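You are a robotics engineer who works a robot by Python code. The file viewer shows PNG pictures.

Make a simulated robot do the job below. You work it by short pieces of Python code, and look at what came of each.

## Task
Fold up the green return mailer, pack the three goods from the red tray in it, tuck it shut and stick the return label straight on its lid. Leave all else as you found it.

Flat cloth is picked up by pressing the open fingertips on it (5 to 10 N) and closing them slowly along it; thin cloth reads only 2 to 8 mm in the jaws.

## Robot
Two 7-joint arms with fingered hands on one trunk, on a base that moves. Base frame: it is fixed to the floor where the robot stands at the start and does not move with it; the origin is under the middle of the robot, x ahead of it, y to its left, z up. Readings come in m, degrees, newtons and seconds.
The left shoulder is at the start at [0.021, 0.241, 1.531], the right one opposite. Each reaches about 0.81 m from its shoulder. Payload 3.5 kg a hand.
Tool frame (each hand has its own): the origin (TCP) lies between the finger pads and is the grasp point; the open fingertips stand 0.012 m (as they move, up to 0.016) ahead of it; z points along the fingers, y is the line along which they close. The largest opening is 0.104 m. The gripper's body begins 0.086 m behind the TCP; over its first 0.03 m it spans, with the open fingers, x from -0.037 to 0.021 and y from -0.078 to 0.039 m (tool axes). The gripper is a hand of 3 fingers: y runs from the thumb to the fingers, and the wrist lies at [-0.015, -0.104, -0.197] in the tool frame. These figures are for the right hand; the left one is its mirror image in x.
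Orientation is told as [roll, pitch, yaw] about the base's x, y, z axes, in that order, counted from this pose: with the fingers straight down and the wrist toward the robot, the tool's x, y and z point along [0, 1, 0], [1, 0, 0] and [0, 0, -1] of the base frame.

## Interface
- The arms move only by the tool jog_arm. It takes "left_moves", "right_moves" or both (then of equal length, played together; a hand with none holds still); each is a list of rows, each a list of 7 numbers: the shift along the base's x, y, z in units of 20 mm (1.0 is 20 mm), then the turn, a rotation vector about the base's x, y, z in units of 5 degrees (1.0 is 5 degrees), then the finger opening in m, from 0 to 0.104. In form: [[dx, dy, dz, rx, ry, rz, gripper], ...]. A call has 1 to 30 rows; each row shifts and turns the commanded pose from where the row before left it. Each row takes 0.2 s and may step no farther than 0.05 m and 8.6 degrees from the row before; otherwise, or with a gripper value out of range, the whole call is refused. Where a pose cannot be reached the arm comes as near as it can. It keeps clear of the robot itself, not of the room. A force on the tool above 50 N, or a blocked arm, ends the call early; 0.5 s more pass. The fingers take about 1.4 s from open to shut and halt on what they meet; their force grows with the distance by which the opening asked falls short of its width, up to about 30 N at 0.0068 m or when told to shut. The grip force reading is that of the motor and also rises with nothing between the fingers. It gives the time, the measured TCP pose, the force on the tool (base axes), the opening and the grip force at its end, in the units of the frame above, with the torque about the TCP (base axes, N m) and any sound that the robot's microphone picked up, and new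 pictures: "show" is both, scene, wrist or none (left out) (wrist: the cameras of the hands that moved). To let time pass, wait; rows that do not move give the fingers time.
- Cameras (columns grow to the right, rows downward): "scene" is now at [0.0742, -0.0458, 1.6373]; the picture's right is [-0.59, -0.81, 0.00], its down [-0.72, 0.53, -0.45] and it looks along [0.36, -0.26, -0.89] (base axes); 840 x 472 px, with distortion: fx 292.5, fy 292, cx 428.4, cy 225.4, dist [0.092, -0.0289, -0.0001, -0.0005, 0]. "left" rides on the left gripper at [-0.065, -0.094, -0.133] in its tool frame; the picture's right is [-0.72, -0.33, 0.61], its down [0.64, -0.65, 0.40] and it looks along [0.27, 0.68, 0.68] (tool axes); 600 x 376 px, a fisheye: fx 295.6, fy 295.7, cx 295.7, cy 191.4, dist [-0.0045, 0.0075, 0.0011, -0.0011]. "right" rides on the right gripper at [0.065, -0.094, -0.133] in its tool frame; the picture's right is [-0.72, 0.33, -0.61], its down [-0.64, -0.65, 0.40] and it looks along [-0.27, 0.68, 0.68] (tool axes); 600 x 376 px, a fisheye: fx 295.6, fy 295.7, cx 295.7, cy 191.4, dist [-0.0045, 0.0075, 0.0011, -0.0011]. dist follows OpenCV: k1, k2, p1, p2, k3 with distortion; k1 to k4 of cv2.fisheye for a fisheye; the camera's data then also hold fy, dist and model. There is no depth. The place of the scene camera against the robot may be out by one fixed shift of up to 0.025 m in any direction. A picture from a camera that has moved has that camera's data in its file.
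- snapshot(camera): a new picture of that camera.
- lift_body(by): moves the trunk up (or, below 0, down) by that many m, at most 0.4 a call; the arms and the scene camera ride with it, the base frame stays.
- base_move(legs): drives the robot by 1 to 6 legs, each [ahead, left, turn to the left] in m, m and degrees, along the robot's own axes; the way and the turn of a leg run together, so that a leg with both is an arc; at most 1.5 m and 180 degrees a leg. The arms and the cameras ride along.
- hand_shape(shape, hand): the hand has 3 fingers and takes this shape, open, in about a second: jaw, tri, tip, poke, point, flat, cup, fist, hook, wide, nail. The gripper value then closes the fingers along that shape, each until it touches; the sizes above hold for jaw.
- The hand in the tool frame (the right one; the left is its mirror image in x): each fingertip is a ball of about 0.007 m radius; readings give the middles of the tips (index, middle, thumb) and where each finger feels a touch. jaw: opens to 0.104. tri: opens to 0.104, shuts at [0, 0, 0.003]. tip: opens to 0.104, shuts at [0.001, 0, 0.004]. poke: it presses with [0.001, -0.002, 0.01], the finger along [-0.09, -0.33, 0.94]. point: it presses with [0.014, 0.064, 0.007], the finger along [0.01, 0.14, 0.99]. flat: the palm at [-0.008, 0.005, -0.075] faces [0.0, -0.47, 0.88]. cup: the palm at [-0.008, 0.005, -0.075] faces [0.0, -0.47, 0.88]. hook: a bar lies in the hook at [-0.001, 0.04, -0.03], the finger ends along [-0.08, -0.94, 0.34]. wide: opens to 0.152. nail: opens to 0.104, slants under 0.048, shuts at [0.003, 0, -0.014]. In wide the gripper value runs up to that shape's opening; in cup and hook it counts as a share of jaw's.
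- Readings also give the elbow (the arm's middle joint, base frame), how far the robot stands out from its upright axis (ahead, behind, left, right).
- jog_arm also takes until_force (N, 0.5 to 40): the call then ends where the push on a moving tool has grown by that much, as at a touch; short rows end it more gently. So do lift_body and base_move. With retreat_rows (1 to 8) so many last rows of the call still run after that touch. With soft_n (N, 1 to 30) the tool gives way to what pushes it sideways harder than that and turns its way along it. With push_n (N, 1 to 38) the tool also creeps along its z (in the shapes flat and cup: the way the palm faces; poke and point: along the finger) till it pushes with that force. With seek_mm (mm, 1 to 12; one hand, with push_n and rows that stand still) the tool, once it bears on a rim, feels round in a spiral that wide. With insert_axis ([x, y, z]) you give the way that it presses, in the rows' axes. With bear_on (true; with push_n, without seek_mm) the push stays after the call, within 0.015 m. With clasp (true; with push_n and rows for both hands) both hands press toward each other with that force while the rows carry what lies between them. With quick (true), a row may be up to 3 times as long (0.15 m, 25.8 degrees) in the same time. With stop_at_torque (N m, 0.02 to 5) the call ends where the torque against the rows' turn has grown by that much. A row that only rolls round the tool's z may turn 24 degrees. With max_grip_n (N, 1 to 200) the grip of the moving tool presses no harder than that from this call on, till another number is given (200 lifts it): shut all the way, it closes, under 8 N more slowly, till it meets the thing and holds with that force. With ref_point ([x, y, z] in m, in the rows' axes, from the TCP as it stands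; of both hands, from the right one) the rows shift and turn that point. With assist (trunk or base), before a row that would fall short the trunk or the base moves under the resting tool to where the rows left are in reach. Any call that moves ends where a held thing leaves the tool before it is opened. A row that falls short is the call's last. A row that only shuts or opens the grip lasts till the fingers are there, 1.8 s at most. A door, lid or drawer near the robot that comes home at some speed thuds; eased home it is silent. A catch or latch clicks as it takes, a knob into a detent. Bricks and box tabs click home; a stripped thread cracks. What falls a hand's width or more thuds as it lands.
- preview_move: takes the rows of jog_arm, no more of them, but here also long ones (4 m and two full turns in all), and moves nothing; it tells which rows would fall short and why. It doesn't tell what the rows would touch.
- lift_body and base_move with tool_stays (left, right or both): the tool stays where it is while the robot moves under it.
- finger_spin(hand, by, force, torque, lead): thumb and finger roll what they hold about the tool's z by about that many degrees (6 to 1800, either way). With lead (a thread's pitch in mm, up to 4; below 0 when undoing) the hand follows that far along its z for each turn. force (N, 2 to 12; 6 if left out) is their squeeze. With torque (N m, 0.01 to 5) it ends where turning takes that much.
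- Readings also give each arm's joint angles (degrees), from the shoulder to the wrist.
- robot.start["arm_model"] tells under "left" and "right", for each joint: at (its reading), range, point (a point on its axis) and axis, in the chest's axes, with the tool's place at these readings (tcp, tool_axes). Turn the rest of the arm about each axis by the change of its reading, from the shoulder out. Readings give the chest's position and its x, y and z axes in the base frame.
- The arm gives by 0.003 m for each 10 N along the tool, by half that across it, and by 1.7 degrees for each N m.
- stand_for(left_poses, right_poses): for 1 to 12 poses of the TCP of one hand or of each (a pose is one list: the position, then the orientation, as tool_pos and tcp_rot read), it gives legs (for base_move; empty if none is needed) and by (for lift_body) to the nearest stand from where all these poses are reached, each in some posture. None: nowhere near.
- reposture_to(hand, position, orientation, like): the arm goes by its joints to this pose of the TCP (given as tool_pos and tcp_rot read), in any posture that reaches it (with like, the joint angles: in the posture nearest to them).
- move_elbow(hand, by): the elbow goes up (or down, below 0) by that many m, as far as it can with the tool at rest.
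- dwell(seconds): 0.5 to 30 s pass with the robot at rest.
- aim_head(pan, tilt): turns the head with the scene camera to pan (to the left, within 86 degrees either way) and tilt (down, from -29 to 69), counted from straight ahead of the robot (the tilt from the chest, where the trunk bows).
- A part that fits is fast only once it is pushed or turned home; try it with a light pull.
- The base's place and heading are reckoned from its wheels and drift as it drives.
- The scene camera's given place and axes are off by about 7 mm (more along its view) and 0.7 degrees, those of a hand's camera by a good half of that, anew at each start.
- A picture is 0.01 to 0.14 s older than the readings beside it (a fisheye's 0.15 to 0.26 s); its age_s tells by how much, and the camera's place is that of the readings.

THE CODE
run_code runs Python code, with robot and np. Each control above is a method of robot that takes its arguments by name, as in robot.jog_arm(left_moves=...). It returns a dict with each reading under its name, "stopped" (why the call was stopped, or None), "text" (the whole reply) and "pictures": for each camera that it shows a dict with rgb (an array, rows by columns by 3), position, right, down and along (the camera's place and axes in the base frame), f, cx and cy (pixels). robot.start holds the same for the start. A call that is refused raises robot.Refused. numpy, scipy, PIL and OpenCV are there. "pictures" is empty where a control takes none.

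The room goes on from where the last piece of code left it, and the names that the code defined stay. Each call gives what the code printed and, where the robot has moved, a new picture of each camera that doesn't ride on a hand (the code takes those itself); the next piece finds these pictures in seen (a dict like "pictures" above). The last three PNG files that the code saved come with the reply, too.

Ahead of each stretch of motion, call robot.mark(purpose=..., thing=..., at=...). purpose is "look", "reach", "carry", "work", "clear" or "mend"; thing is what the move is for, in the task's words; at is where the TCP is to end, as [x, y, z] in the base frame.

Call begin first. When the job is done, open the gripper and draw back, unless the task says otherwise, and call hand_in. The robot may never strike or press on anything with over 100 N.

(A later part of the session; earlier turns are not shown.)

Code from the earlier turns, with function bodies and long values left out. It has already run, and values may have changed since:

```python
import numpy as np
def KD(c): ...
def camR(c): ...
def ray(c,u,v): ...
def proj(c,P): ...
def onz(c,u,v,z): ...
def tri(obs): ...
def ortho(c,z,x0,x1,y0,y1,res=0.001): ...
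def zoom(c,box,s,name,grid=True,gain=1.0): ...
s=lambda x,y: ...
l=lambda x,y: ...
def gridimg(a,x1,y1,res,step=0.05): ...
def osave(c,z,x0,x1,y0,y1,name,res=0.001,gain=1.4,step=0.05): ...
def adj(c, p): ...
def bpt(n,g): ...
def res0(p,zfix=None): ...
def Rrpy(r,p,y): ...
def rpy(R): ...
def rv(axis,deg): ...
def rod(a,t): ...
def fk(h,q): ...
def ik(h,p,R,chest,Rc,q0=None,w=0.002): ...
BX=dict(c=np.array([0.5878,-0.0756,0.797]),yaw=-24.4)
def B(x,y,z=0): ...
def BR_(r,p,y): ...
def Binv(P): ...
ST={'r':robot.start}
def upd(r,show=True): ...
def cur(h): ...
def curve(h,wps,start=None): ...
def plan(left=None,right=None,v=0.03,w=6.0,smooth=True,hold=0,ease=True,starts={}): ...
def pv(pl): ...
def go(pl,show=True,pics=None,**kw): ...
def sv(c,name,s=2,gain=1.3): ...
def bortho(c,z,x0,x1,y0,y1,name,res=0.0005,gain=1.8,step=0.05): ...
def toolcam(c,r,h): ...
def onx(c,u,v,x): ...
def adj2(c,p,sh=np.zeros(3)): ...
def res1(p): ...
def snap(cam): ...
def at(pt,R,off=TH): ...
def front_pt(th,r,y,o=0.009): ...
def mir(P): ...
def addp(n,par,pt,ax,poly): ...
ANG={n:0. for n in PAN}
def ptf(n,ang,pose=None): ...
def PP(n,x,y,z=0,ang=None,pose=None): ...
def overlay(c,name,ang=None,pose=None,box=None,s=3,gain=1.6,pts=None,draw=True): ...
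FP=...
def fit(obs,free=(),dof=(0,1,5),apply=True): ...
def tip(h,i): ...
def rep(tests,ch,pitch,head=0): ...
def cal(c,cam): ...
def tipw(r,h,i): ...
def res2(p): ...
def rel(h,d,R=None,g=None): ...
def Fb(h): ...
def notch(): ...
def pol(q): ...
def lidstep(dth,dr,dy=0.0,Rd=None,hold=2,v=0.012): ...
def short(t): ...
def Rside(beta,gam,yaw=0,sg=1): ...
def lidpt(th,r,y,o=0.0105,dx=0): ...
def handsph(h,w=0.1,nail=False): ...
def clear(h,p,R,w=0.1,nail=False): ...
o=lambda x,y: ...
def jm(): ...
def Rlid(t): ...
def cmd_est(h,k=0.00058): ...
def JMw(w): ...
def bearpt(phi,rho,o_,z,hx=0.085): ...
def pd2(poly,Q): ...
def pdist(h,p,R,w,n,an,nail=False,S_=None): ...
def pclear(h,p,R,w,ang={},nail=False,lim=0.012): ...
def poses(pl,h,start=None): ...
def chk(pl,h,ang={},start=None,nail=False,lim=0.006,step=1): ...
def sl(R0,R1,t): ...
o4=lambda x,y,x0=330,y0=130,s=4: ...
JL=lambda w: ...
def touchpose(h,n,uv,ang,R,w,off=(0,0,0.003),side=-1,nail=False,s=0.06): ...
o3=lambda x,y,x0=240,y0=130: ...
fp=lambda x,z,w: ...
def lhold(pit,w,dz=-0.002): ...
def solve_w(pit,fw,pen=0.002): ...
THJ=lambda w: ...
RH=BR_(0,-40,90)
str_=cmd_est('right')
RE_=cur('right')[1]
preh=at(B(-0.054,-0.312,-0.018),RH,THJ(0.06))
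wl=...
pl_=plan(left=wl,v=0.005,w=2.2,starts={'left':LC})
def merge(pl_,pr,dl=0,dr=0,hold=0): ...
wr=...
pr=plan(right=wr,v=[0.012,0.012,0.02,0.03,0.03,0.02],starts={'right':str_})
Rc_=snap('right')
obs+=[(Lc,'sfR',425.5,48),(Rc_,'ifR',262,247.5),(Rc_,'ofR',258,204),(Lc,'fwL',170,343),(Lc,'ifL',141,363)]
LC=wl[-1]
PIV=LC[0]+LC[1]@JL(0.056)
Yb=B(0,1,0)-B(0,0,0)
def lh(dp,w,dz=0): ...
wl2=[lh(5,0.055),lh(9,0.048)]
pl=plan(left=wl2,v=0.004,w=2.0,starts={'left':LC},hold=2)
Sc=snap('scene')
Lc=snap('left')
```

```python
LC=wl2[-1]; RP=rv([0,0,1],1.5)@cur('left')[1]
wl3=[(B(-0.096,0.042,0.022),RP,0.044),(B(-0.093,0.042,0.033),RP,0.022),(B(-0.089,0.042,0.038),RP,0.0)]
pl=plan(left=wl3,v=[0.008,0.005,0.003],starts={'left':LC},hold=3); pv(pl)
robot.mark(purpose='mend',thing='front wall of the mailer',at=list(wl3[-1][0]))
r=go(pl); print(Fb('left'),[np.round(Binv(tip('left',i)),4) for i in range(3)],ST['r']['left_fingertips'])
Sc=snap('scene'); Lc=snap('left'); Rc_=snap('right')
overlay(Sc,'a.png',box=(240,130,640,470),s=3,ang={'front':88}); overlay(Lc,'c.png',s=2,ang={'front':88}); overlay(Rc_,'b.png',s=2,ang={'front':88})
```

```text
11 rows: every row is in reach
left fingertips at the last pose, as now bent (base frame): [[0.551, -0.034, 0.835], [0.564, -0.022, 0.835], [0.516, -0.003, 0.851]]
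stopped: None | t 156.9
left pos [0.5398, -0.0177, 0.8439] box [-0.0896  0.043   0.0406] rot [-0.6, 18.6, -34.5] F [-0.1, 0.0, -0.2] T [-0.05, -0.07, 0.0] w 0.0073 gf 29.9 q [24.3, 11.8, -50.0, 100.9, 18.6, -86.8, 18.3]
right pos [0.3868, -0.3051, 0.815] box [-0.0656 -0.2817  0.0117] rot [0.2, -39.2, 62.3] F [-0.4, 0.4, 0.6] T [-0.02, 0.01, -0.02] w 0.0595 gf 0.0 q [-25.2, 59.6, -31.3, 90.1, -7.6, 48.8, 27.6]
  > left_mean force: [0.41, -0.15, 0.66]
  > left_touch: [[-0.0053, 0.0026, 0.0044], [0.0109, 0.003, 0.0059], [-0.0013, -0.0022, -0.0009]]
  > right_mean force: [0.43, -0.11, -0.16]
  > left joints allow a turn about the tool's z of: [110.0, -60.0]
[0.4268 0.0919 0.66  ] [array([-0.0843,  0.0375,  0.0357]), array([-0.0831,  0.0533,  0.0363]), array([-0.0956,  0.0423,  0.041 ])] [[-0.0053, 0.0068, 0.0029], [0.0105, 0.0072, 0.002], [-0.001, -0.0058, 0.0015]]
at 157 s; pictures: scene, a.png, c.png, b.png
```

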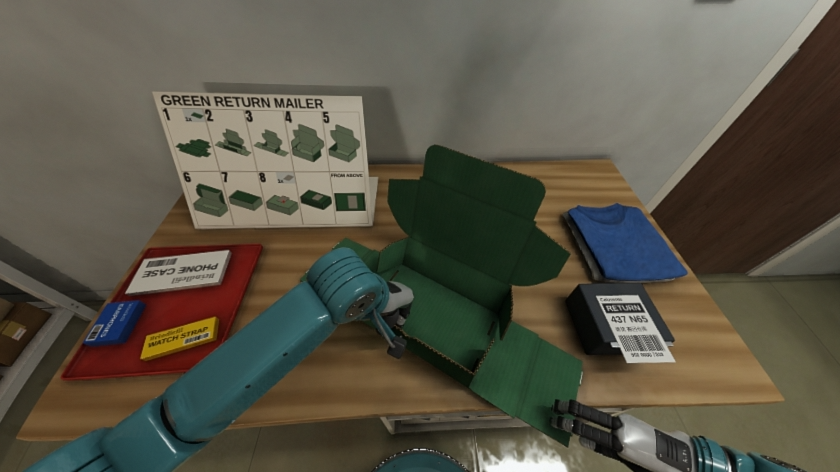

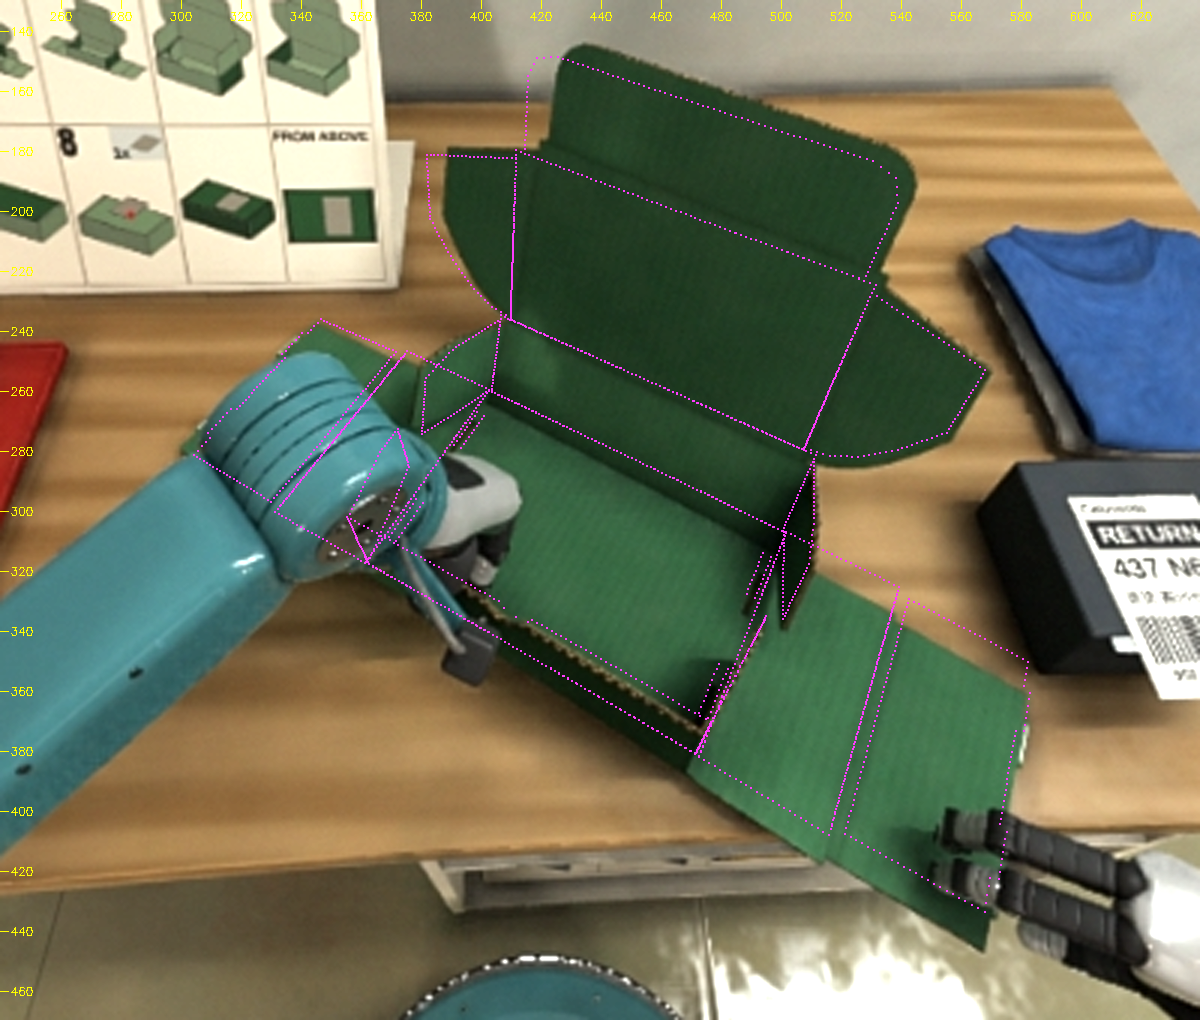

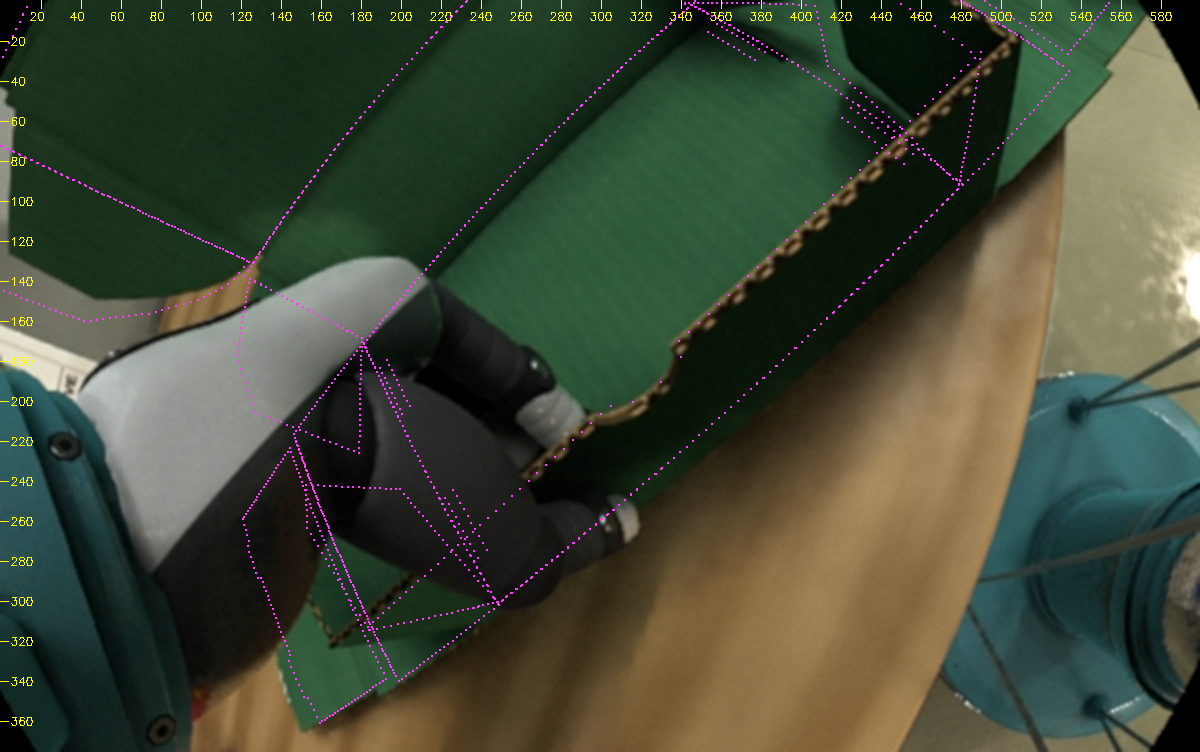

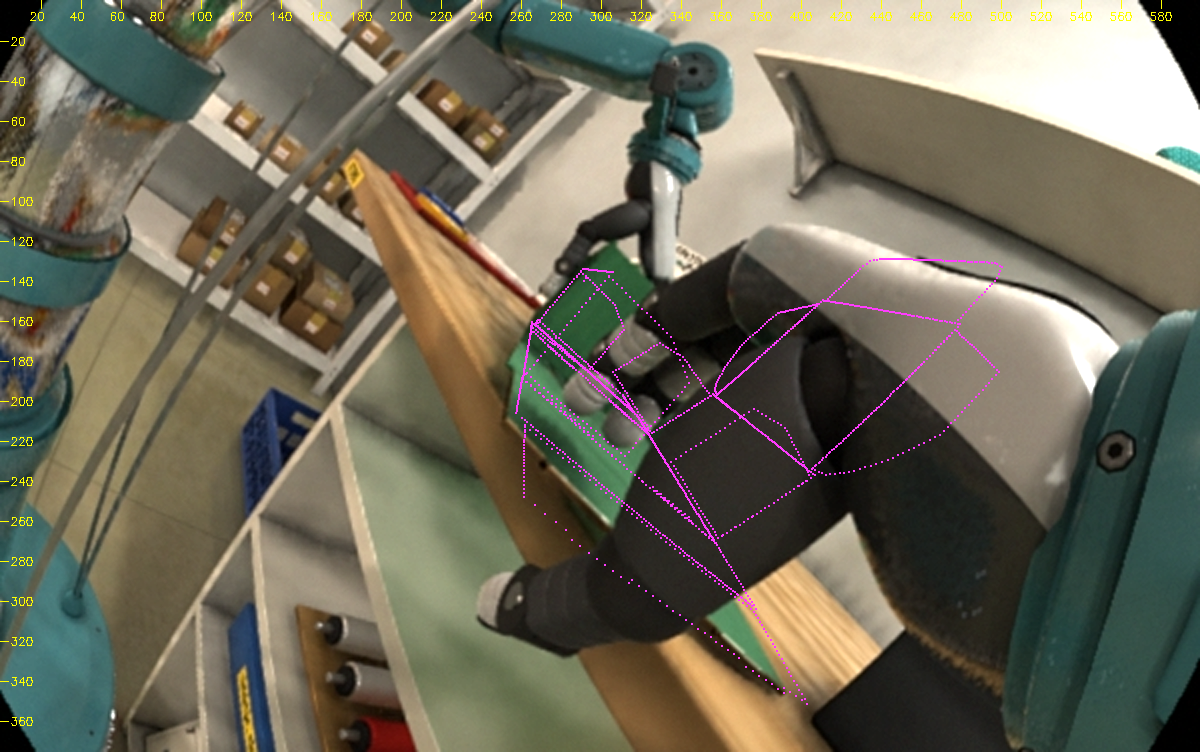

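```python
ps,an=fit([(Sc,n,*o3(x,y)) for n,x,y in [('ifL',180,452),('ibR',1026,695),('ifR',984,950),('ftR',991,372),('ftL',448,148),('FR',686,773),('fwR',699,733)]]+[(Lc,'fwR',508,19),(Lc,'fwL',165,322),(Lc,'ifL',151,365),(Lc,'ofR',555,36),(Lc,'FR',498.5,94),(Rc_,'ifR',253,209)],free=['front','back'],dof=(0,1,2,3,4,5),apply=False)
```

```text
pose [-0.0114 -0.0013  0.0061 -0.2442  5.7509 -1.7331] {'front': np.float64(85.4), 'back': np.float64(72.9)}
res [[1.5, -1.1], [0.7, -0.2], [0.4, -0.4], [0.2, -0.2], [0.1, 0.9], [1.5, 0.4], [1.8, -0.2], [0.1, -0.9], [-0.2, 1.1], [0.6, 0.1], [-0.7, 0.3], [-1.4, 1.6], [-0.6, -0.4]]
at 157 s; pictures: none, as the robot has not moved
```

```python
p,R=cur('left'); R2=rv(Yb,-1.5)@R
pl=plan(left=[(p+[0,0,-0.014],R2,0.0),(p+[0,0,-0.03],R2,0.0)],v=[0.005,0.0027],ease=False,smooth=False)
robot.mark(purpose='work',thing='green return mailer (hold it down by the front wall)',at=list(p+[0,0,-0.017]))
r=go(pl,until_force=15); print(Fb('left'),[np.round(Binv(tip('left',i)),4) for i in range(3)])
Sc=snap('scene'); Lc=snap('left'); Rc_=snap('right')
BX['c']=BX['c']+rv([0,0,1],BX['yaw'])@[-0.0114,-0.0013,0]; BX['yaw']-=1.73; ANG.update(front=89,back=73)
overlay(Sc,'a.png',box=(240,130,640,470),s=3); overlay(Lc,'c.png',s=2); overlay(Rc_,'b.png',s=2)
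```

```text
stopped: stopped in row 8 (left hand): the force on the tool changed by as much as was asked; the commanded pose now lies on the row's line, as far along as the tool got | t 159.1
left pos [0.5406, -0.0214, 0.8272] box [-0.087   0.0403  0.0239] rot [-0.9, 17.2, -34.6] F [-0.8, -0.4, 1.9] T [-0.12, -0.13, -0.01] w 0.0061 gf 29.6 q [22.9, 12.1, -50.4, 98.9, 17.4, -82.3, 17.9]
right pos [0.3868, -0.305, 0.815] box [-0.0657 -0.2816  0.0117] rot [0.2, -39.2, 62.3] F [-0.3, -0.3, -0.7] T [0.01, 0.0, -0.04] w 0.0595 gf 0.1 q [-25.2, 59.6, -31.3, 90.1, -7.6, 48.8, 27.6]
  > left_touch: [[-0.0044, 0.0004, 0.0029], [0.014, 0.0005, 0.0052], [0.0001, -0.0029, -0.0001]]
  > left joints allow a turn about the tool's z of: [110.0, -50.0]
  > stopped in row 8 (left hand): the force on the tool changed by as much as was asked; the commanded pose now lies on the row's line, as far along as the tool got
[-0.4631 -0.7652  1.9   ] [array([-0.0833,  0.0345,  0.02  ]), array([-0.0818,  0.0509,  0.0225]), array([-0.0949,  0.041 ,  0.0236])]
at 159 s; pictures: scene, a.png, c.png, b.png
```

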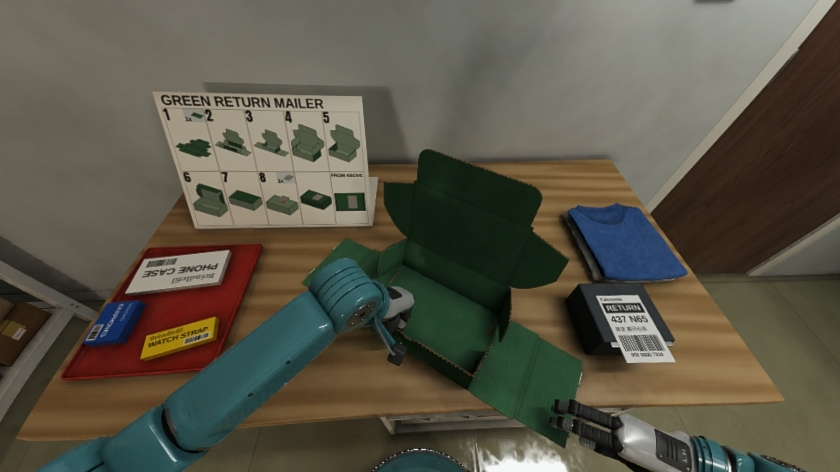

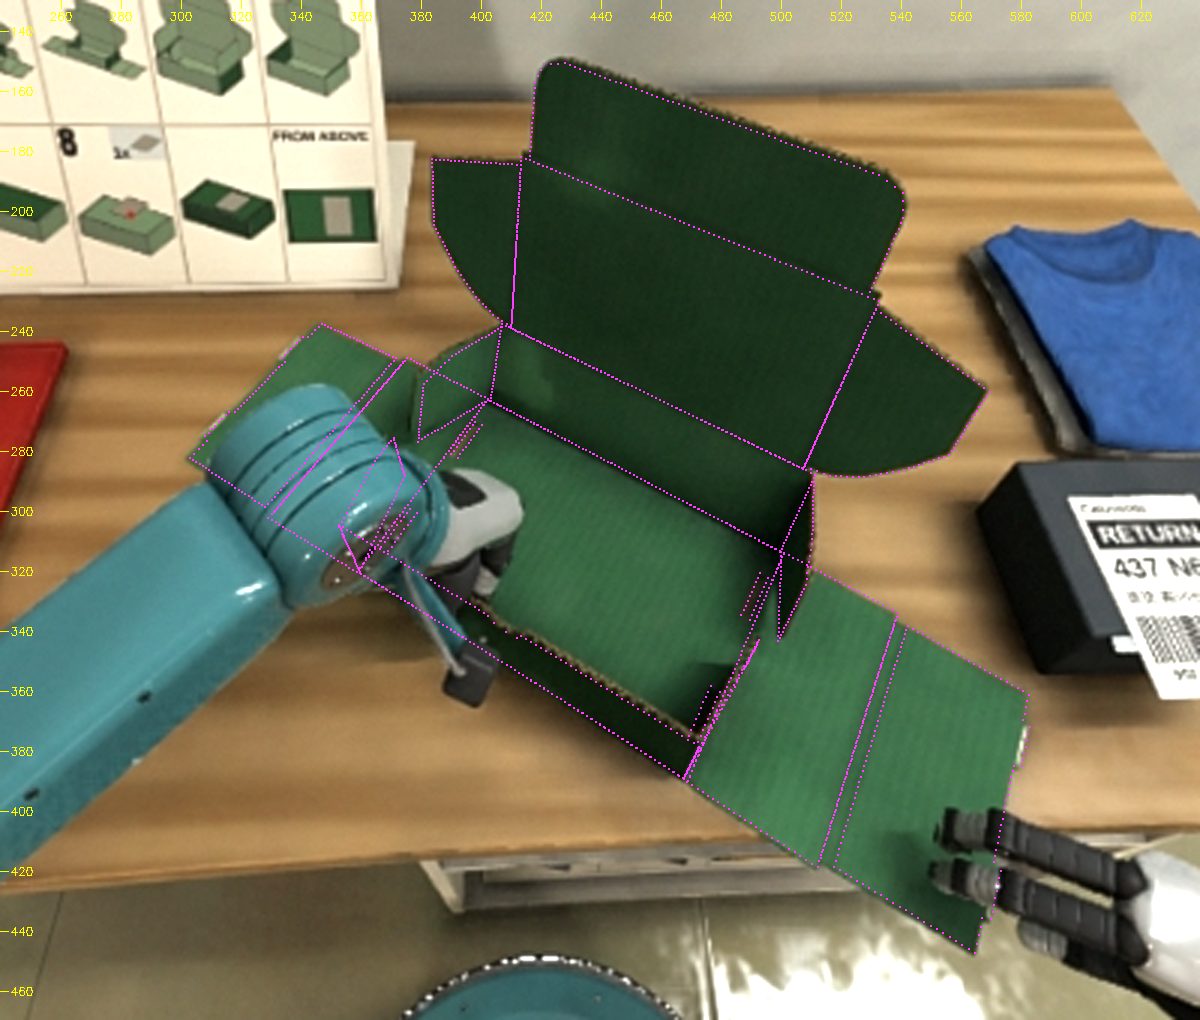

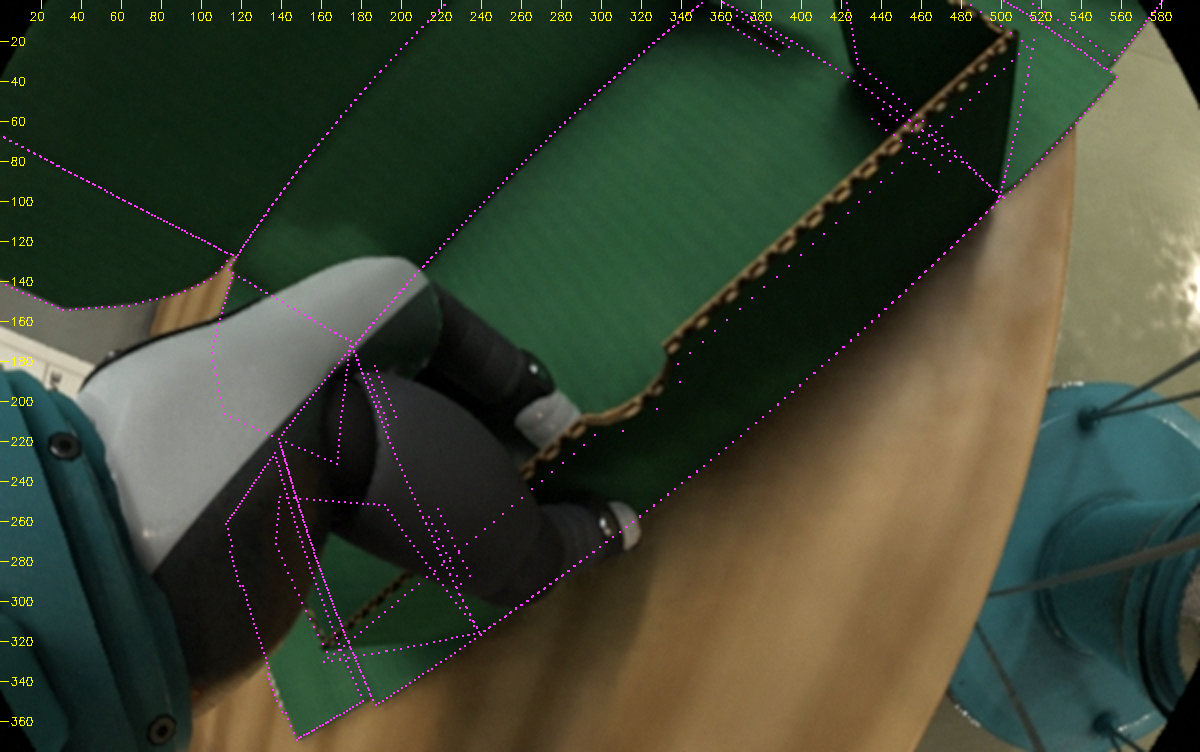

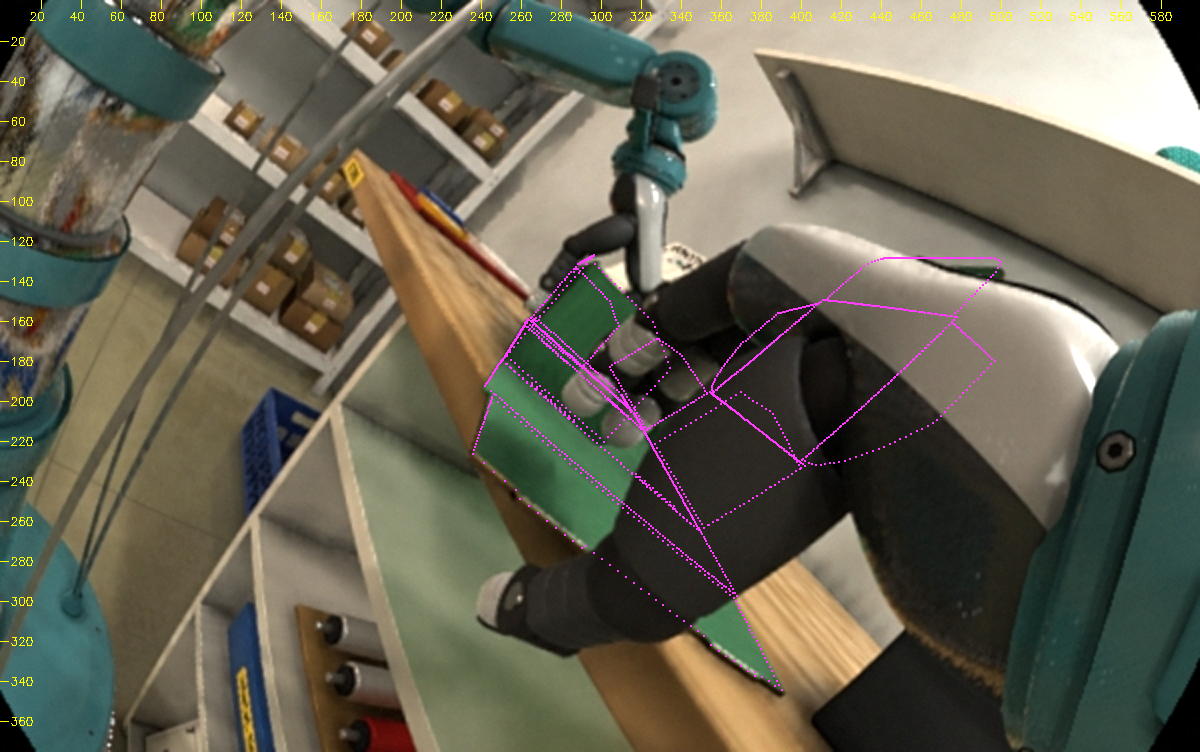

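```python
obs=[(Sc,n,*o3(x,y)) for n,x,y in [('ifL',187,458),('ibL',321,324),('ibR',1028,695),('ifR',976,953),('ftR',987,389),('ftL',433,157),('FR',685,779)]]+[(Lc,'fwR',507,16),(Lc,'fwL',162,323),(Lc,'ifL',149,369),(Lc,'ofR',558,39),(Lc,'FR',499,98),(Rc_,'ifR',236,228),(Rc_,'ibR',391,347)]
fit(obs,free=['front','back'])
RH=BR_(0,-40,90); R0=cur('right')[1]
preh=at(B(-0.056,-0.303,-0.02),RH,THJ(0.055))
RQ=BR_(0,-35,90)
def fpush(bw,ld,s=0.03):
    return touchpose('right','flR',(0.205,-0.148),{'back':bw,'lid':ld,'flR':0},RQ,0.04,off=JMw(0.04),s=s)
p73=fpush(73,9); p90=fpush(91,13); print(Binv(p73),Binv(p90),pclear('right',p90,RQ,0.04,{'back':91,'lid':13}))
q1=Binv(p73); q2=Binv(p90)
wr=[(B(-0.05,-0.285,0.06),R0,0.055),(B(0.03,-0.262,0.125),RQ,0.045),(B(q1[0]+0.008,-0.235,0.125),RQ,0.04),(B(q1[0]+0.012,q1[1],q1[2]),RQ,0.04),(p90,RQ,0.04),(B(q2[0]+0.018,-0.2,0.115),RQ,0.04),(B(0.06,-0.25,0.12),RQ,0.045),(B(-0.035,-0.285,0.075),RH,0.055),(preh,RH,0.055)]
pr=plan(right=wr,v=[0.035,0.04,0.04,0.025,0.014,0.02,0.035,0.04,0.025]); pv(pr); chk(pr,'right',lim=0.008)
```

```text
pose [0.0001 0.0003 0.     0.     0.     0.0634] {'front': np.float64(92.4), 'back': np.float64(72.5)}
res [[0.7, -0.1], [-0.0, -0.3], [-0.1, -0.6], [-0.5, -0.6], [0.6, -0.1], [-0.1, 0.3], [0.7, 0.4], [0.5, -2.2], [-3.7, 0.5], [-1.5, 0.3], [-0.5, -1.1], [1.3, -0.5], [0.2, -1.5], [-0.7, -2.6]]
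{'c': array([ 0.5825, -0.0968,  0.8033]), 'yaw': np.float64(-33.919357514770915)}
[ 0.1328 -0.1722  0.1063] [ 0.0796 -0.1722  0.1169] {'flR': (-0.0009, 50)}
25 rows: every row is in reach
right fingertips at the last pose, as now bent (base frame): [[0.392, -0.268, 0.826], [0.406, -0.276, 0.827], [0.365, -0.319, 0.779]]
   10 [ 0.137 -0.167  0.107] 0.04 {'flR': (-0.0001, 42)}
   11 [ 0.121 -0.166  0.11 ] 0.04 {'flR': (-0.0077, 47)}
   12 [ 0.102 -0.167  0.113] 0.04 {'flR': (-0.0073, 59)}
   13 [ 0.087 -0.17   0.116] 0.04 {'flR': (0.0057, 60)}
   15 [ 0.088 -0.185  0.116] 0.04 {'flR': (0.0049, 60)}
   16 [ 0.098 -0.204  0.115] 0.041 {'flR': (-0.0012, 59)}
at 159 s; pictures: scene
```

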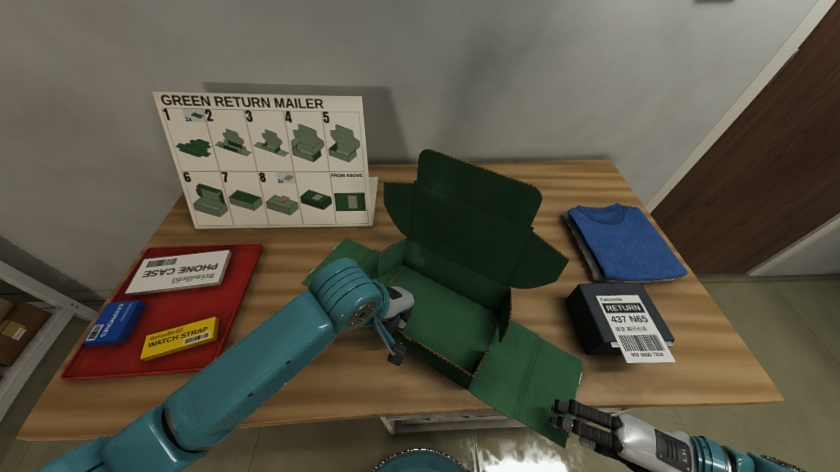

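```python
Yb=B(0,1,0)-B(0,0,0); Xb=B(1,0,0)-B(0,0,0)
p,R=cur('left'); H=B(-0.0785,0.04,0); Rr=rv(Yb,-3)
LC=(H+Rr@(p-H)+[0,0,-0.009],Rr@R,0.0)
pl_=plan(left=[LC],v=0.003,ease=False)
pl=merge(pl_,pr,hold=2)
robot.mark(purpose='mend',thing='back wall of the mailer',at=list(p90))
r=go(pl); print(Fb('left'),[np.round(Binv(tip(h,i)),4) for h in ('left','right') for i in range(3)])
Sc=snap('scene'); Lc=snap('left'); Rc_=snap('right'); ANG.update(front=89,back=81)
overlay(Sc,'a.png',box=(240,130,640,470),s=3); overlay(Lc,'c.png',s=2); overlay(Rc_,'b.png',s=2)
```

```text
stopped: None | t 165.3
left pos [0.5396, -0.0205, 0.8249] box [-0.0781  0.0394  0.0216] rot [-0.9, 13.7, -34.3] F [-0.8, 0.9, 17.7] T [0.01, -0.06, 0.05] w 0.0065 gf 29.9 q [20.8, 13.7, -50.4, 101.0, 15.5, -78.6, 18.6]
right pos [0.378, -0.2973, 0.8054] box [-0.0578 -0.2805  0.0021] rot [0.2, -39.9, 56.2] F [-0.3, 0.6, -0.1] T [0.0, 0.0, 0.0] w 0.0544 gf 0.1 q [-33.6, 50.5, -20.1, 90.6, -14.0, 47.3, 29.7]
  > left_mean force: [-0.68, 0.87, 17.79]
  > left_touch: [[-0.0051, 0.0001, 0.003], [0.0076, 0.0018, 0.0039], [0.0002, -0.0023, 0.0002]]
  > right_mean force: [-0.11, 0.3, -0.18]
  > left joints allow a turn about the tool's z of: [120.0, -50.0]
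  > right joints allow a turn about the tool's z of: [120.0, -190.0]
[-1.0498  0.3425 17.79  ] [array([-0.0745,  0.0342,  0.0188]), array([-0.0727,  0.0489,  0.0202]), array([-0.0868,  0.0395,  0.023 ]), array([-0.0635, -0.2507,  0.0215]), array([-0.0465, -0.2519,  0.02  ]), array([-0.0578, -0.3061, -0.0224])]
at 165 s; pictures: scene, a.png, c.png, b.png
```

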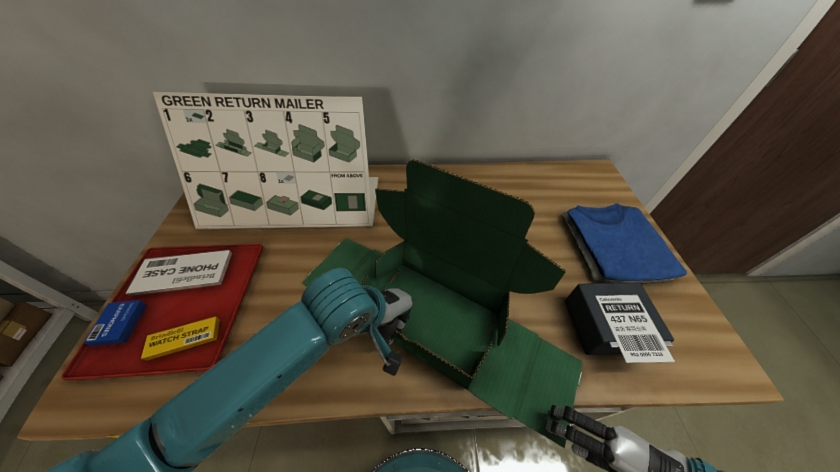

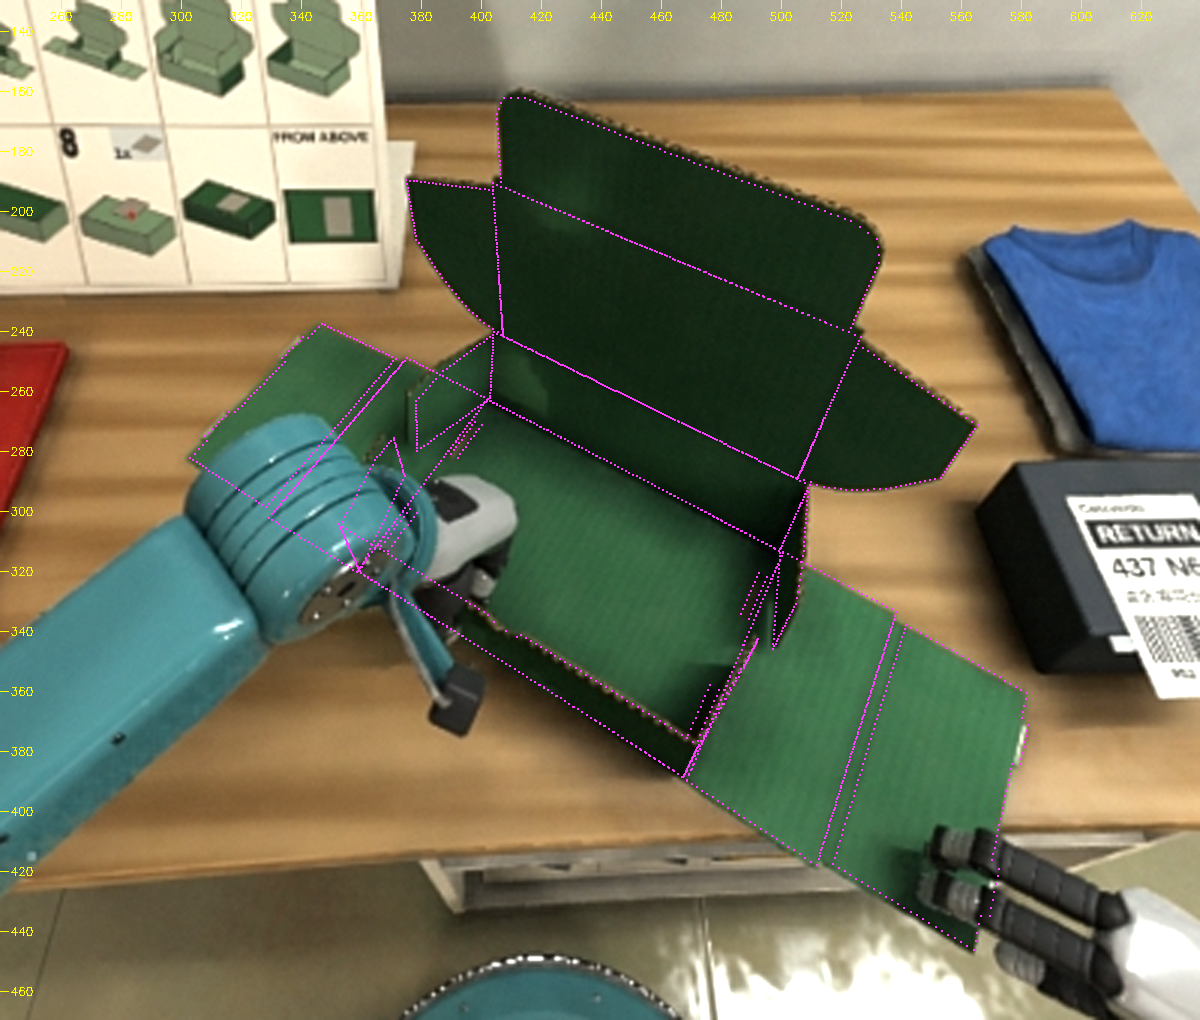

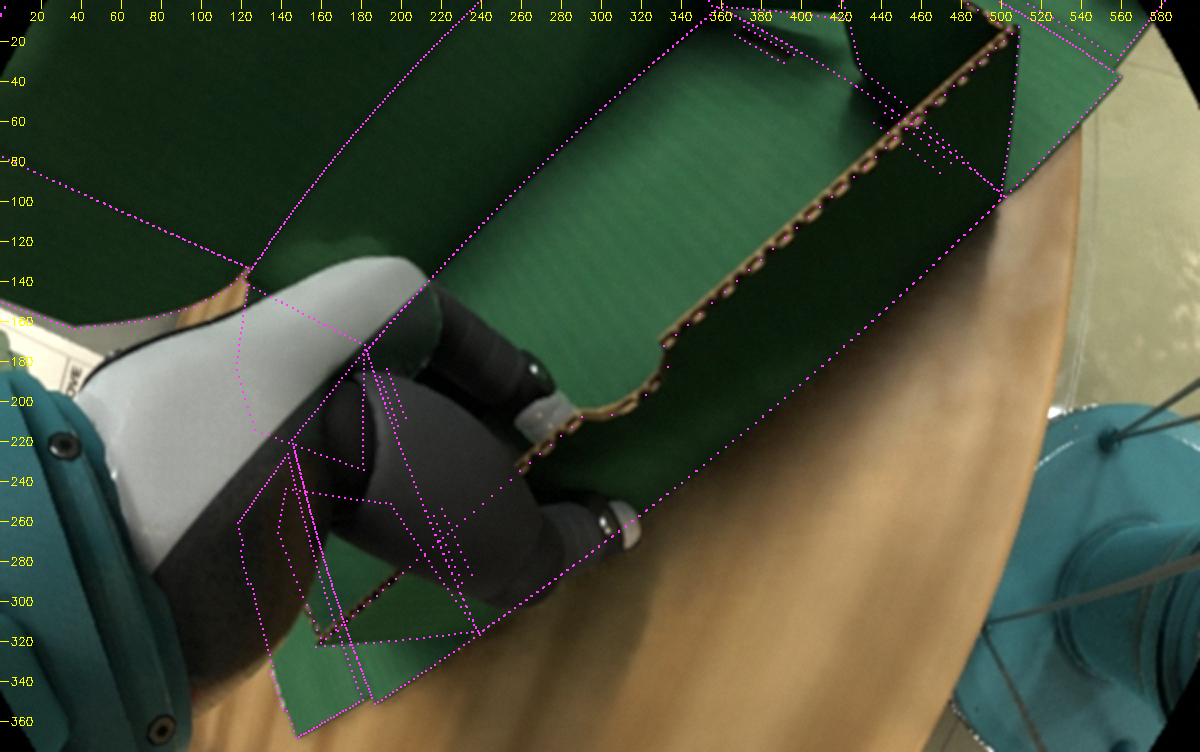

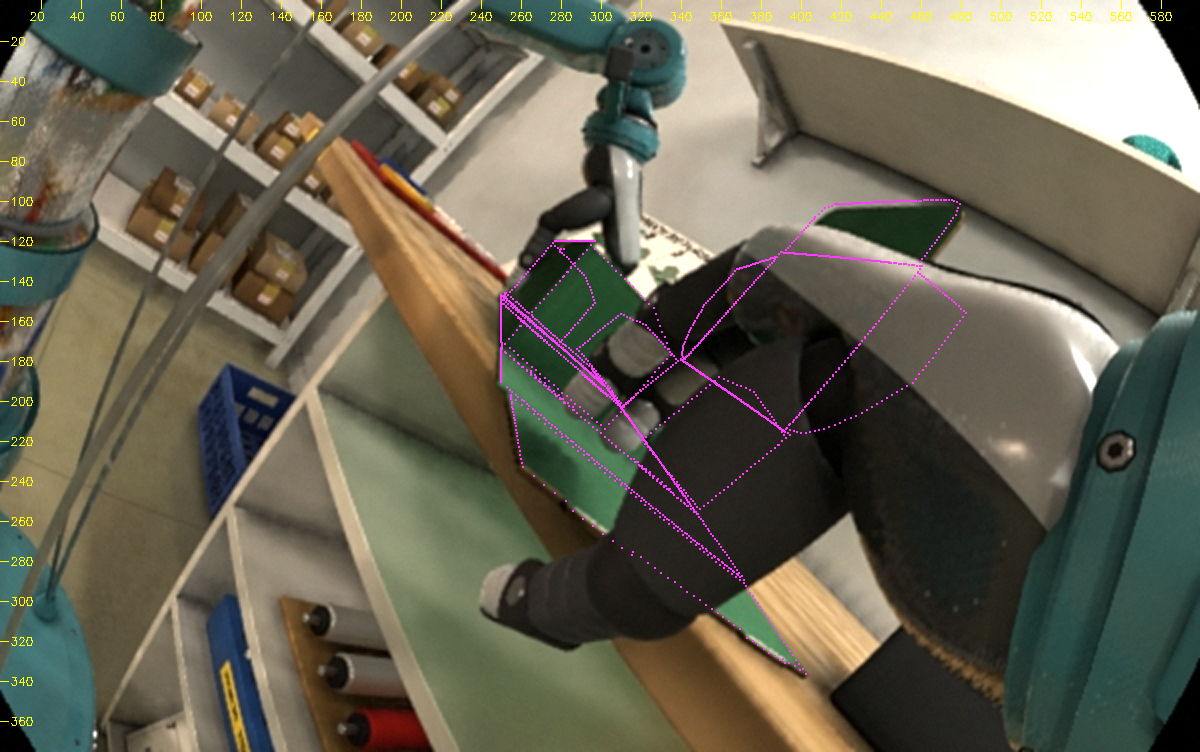

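```python
ANG.update(back=80,feR=87)
W=[]
for th,X_,pit,ry in [(0,-0.057,-40,0.262),(15,-0.056,-40,0.261),(32,-0.05,-40,0.259),(50,-0.036,-38,0.257),(72,-0.016,-32,0.254)]:
    R=BR_(0,pit,90); an={'outR':th}
    p=touchpose('right','inR',(X_,-ry),an,R,0.055,off=THJ(0.055),s=0.025); W.append((p,R,0.055))
    print(th,np.round(Binv(p),3),np.round(Binv(p+R@THJ(0.055)),3),pclear('right',p,R,0.055,an))
wp=[(W[0][0]+[0,0,-0.003],W[0][1],0.055)]+W[1:]
pl=plan(right=wp,v=[0.015,0.014,0.02,0.02,0.02],hold=1); pv(pl)
robot.mark(purpose='work',thing='right side wall of the mailer',at=list(wp[-1][0]))
r=go(pl); print(Fb('left'),Fb('right'),[np.round(Binv(tip(h,i)),4) for h in ('right',) for i in range(3)])
Sc=snap('scene'); Lc=snap('left'); Rc_=snap('right'); ANG.update(outR=72)
overlay(Sc,'a.png',box=(340,200,640,470),s=4); overlay(Lc,'c.png',s=2); overlay(Rc_,'b.png',s=2)
```

```text
0 [-0.057 -0.237 -0.003] [-0.057 -0.262 -0.026] {'topR': (0.0105, 50), 'inR': (-0.0032, 34), 'table': 0.013}
15 [-0.056 -0.237  0.039] [-0.056 -0.262  0.015] {'inR': (0.0001, 35), 'table': 0.02}
32 [-0.05  -0.221  0.084] [-0.05  -0.246  0.061] {'inR': (0.0, 35)}
50 [-0.036 -0.191  0.12 ] [-0.036 -0.217  0.097] {'inR': (0.0, 40)}
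72 [-0.016 -0.144  0.143] [-0.016 -0.172  0.123] {'inR': (-0.0, 40)}
16 rows: every row is in reach
right fingertips at the last pose, as now bent (base frame): [[0.504, -0.176, 0.962], [0.517, -0.187, 0.961], [0.475, -0.23, 0.925]]
stopped: None | t 168.6
left pos [0.5395, -0.0204, 0.8248] box [-0.0783  0.0394  0.0215] rot [-0.7, 13.7, -34.2] F [-0.9, 0.9, 16.8] T [-0.08, -0.04, 0.01] w 0.0065 gf 30.4 q [20.8, 13.7, -50.4, 101.0, 15.5, -78.6, 18.6]
right pos [0.4889, -0.2063, 0.9476] box [-0.0165 -0.1431  0.1443] rot [0.0, -32.2, 55.7] F [-1.6, -0.3, 0.3] T [-0.01, 0.02, 0.02] w 0.0543 gf 0.1 q [-1.3, 71.6, -43.9, 129.0, -10.2, 0.4, 51.8]
  > left_touch: [[-0.0056, 0.0, 0.0027], [0.0075, 0.0003, 0.0041], [-0.0002, -0.0034, -0.0007]]
  > right_touch: [-, -, [0.0, -0.0283, 0.0051]]
  > right joints allow a turn about the tool's z of: [60.0, -230.0]
[-1.2491  0.2446 16.8   ] [-1.1603 -1.1418  0.3   ] [array([-0.022 , -0.1109,  0.1595]), array([-0.005 , -0.1125,  0.1582]), array([-0.0168, -0.1717,  0.1235])]
at 169 s; pictures: scene, a.png, c.png, b.png
```

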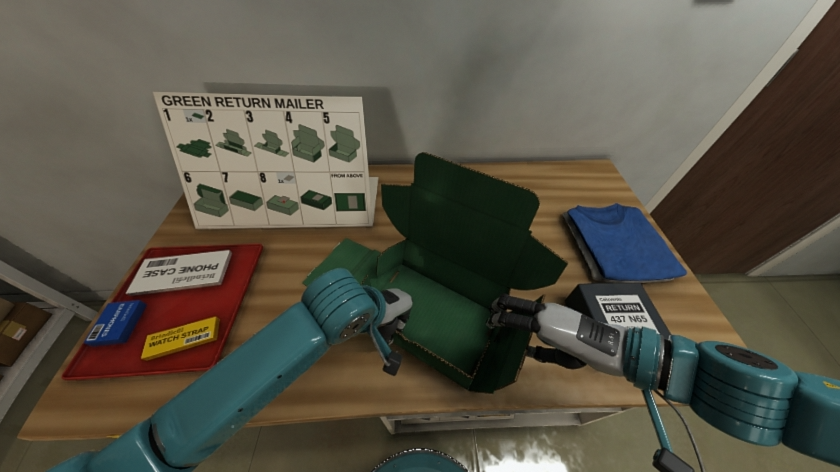

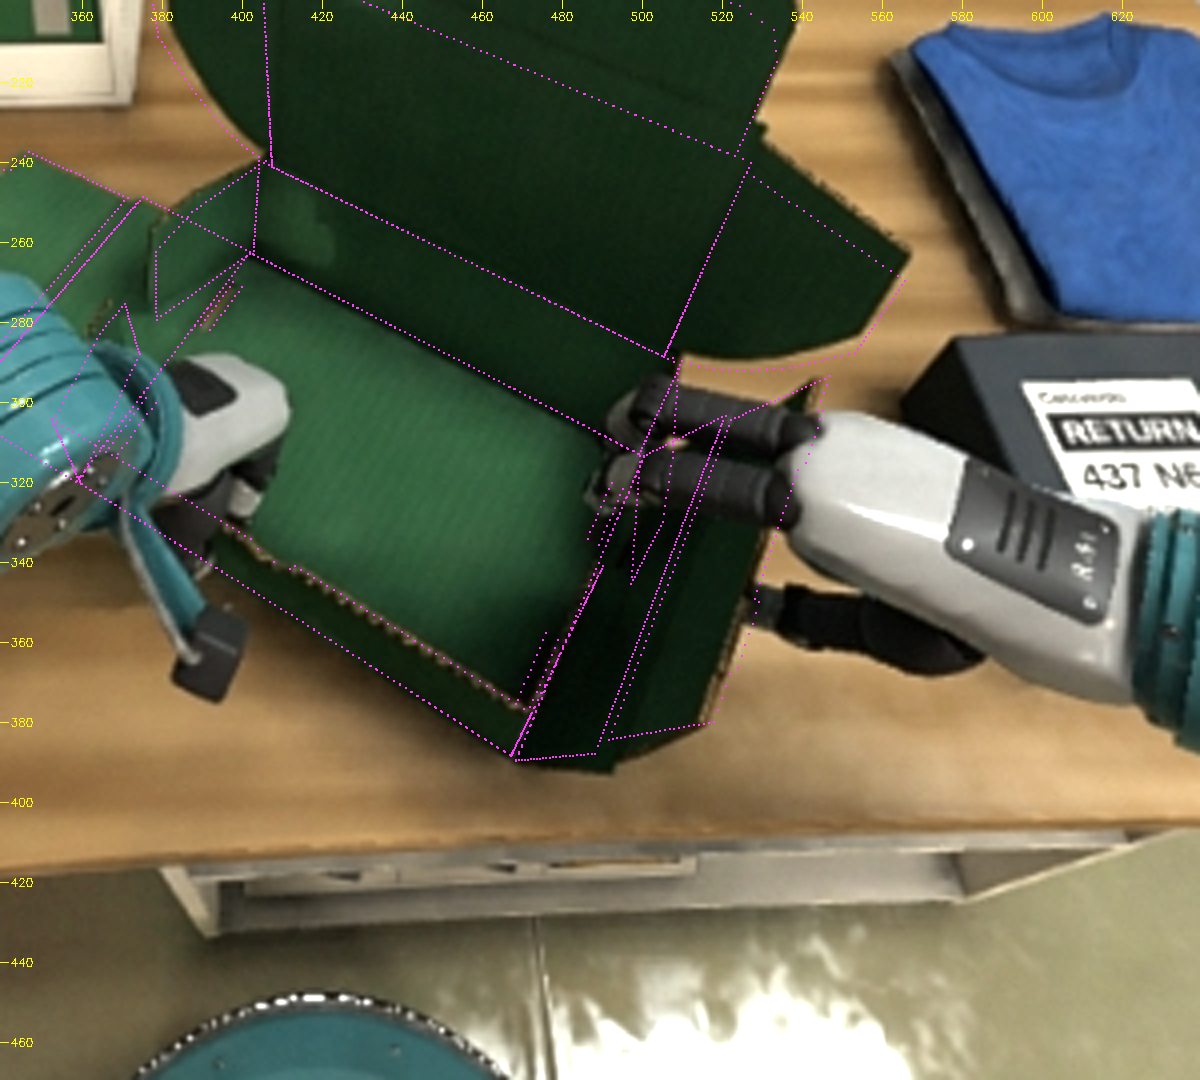

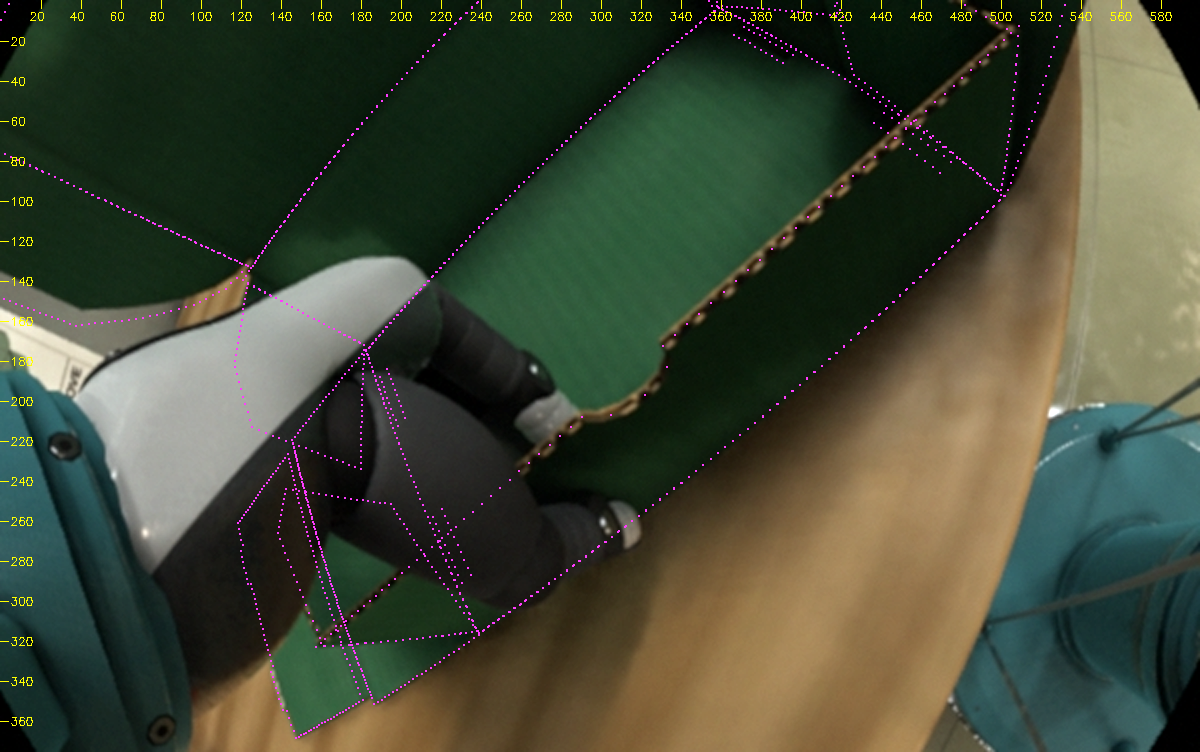

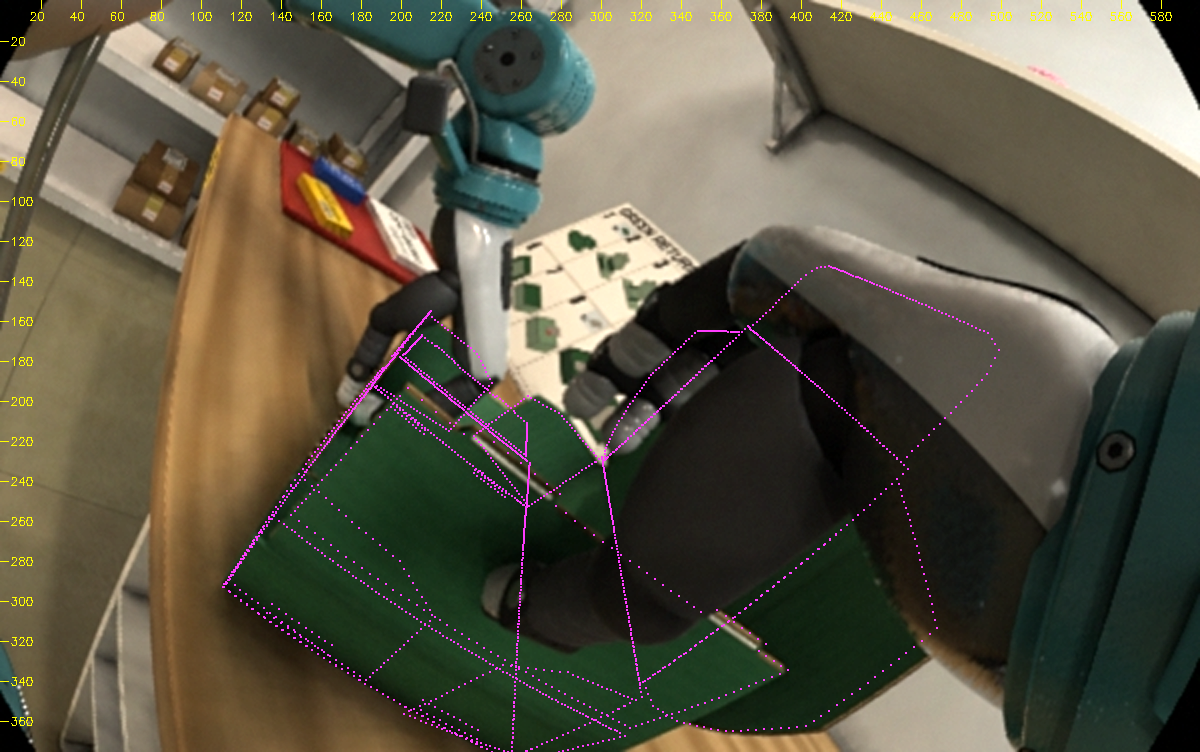

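```python
ANG.update(outR=64,topR=8,inR=8,back=76,beR=82)
o4=lambda x,y,x0=340,y0=200,s=4:(x/s+x0-0.5,y/s+y0-0.5)
fit([(Sc,'ofR',*o4(612,773)),(Sc,'ifR',*o4(710,723)),(Sc,'ibR',*o4(820,378)),(Sc,'ftR',*o4(910,254)),(Rc_,'ifR',203,193),(Rc_,'ibR',392,335)],free=['outR','inR','back'],dof=())
overlay(Sc,'a.png',box=(440,250,580,410),s=7,gain=3.0); overlay(Rc_,'b.png',box=(80,150,420,376),s=4,gain=2.5)
```

```text
pose [0. 0. 0. 0. 0. 0.] {'outR': np.float64(65.6), 'inR': np.float64(5.6), 'back': np.float64(75.6)}
res [[0.4, -1.3], [0.0, -0.7], [1.5, -0.6], [0.6, 0.1], [-0.4, 0.8], [-0.3, -1.0]]
{'c': array([ 0.5825, -0.0968,  0.8033]), 'yaw': np.float64(-33.919357514770915)}
at 169 s; pictures: a.png, b.png
```

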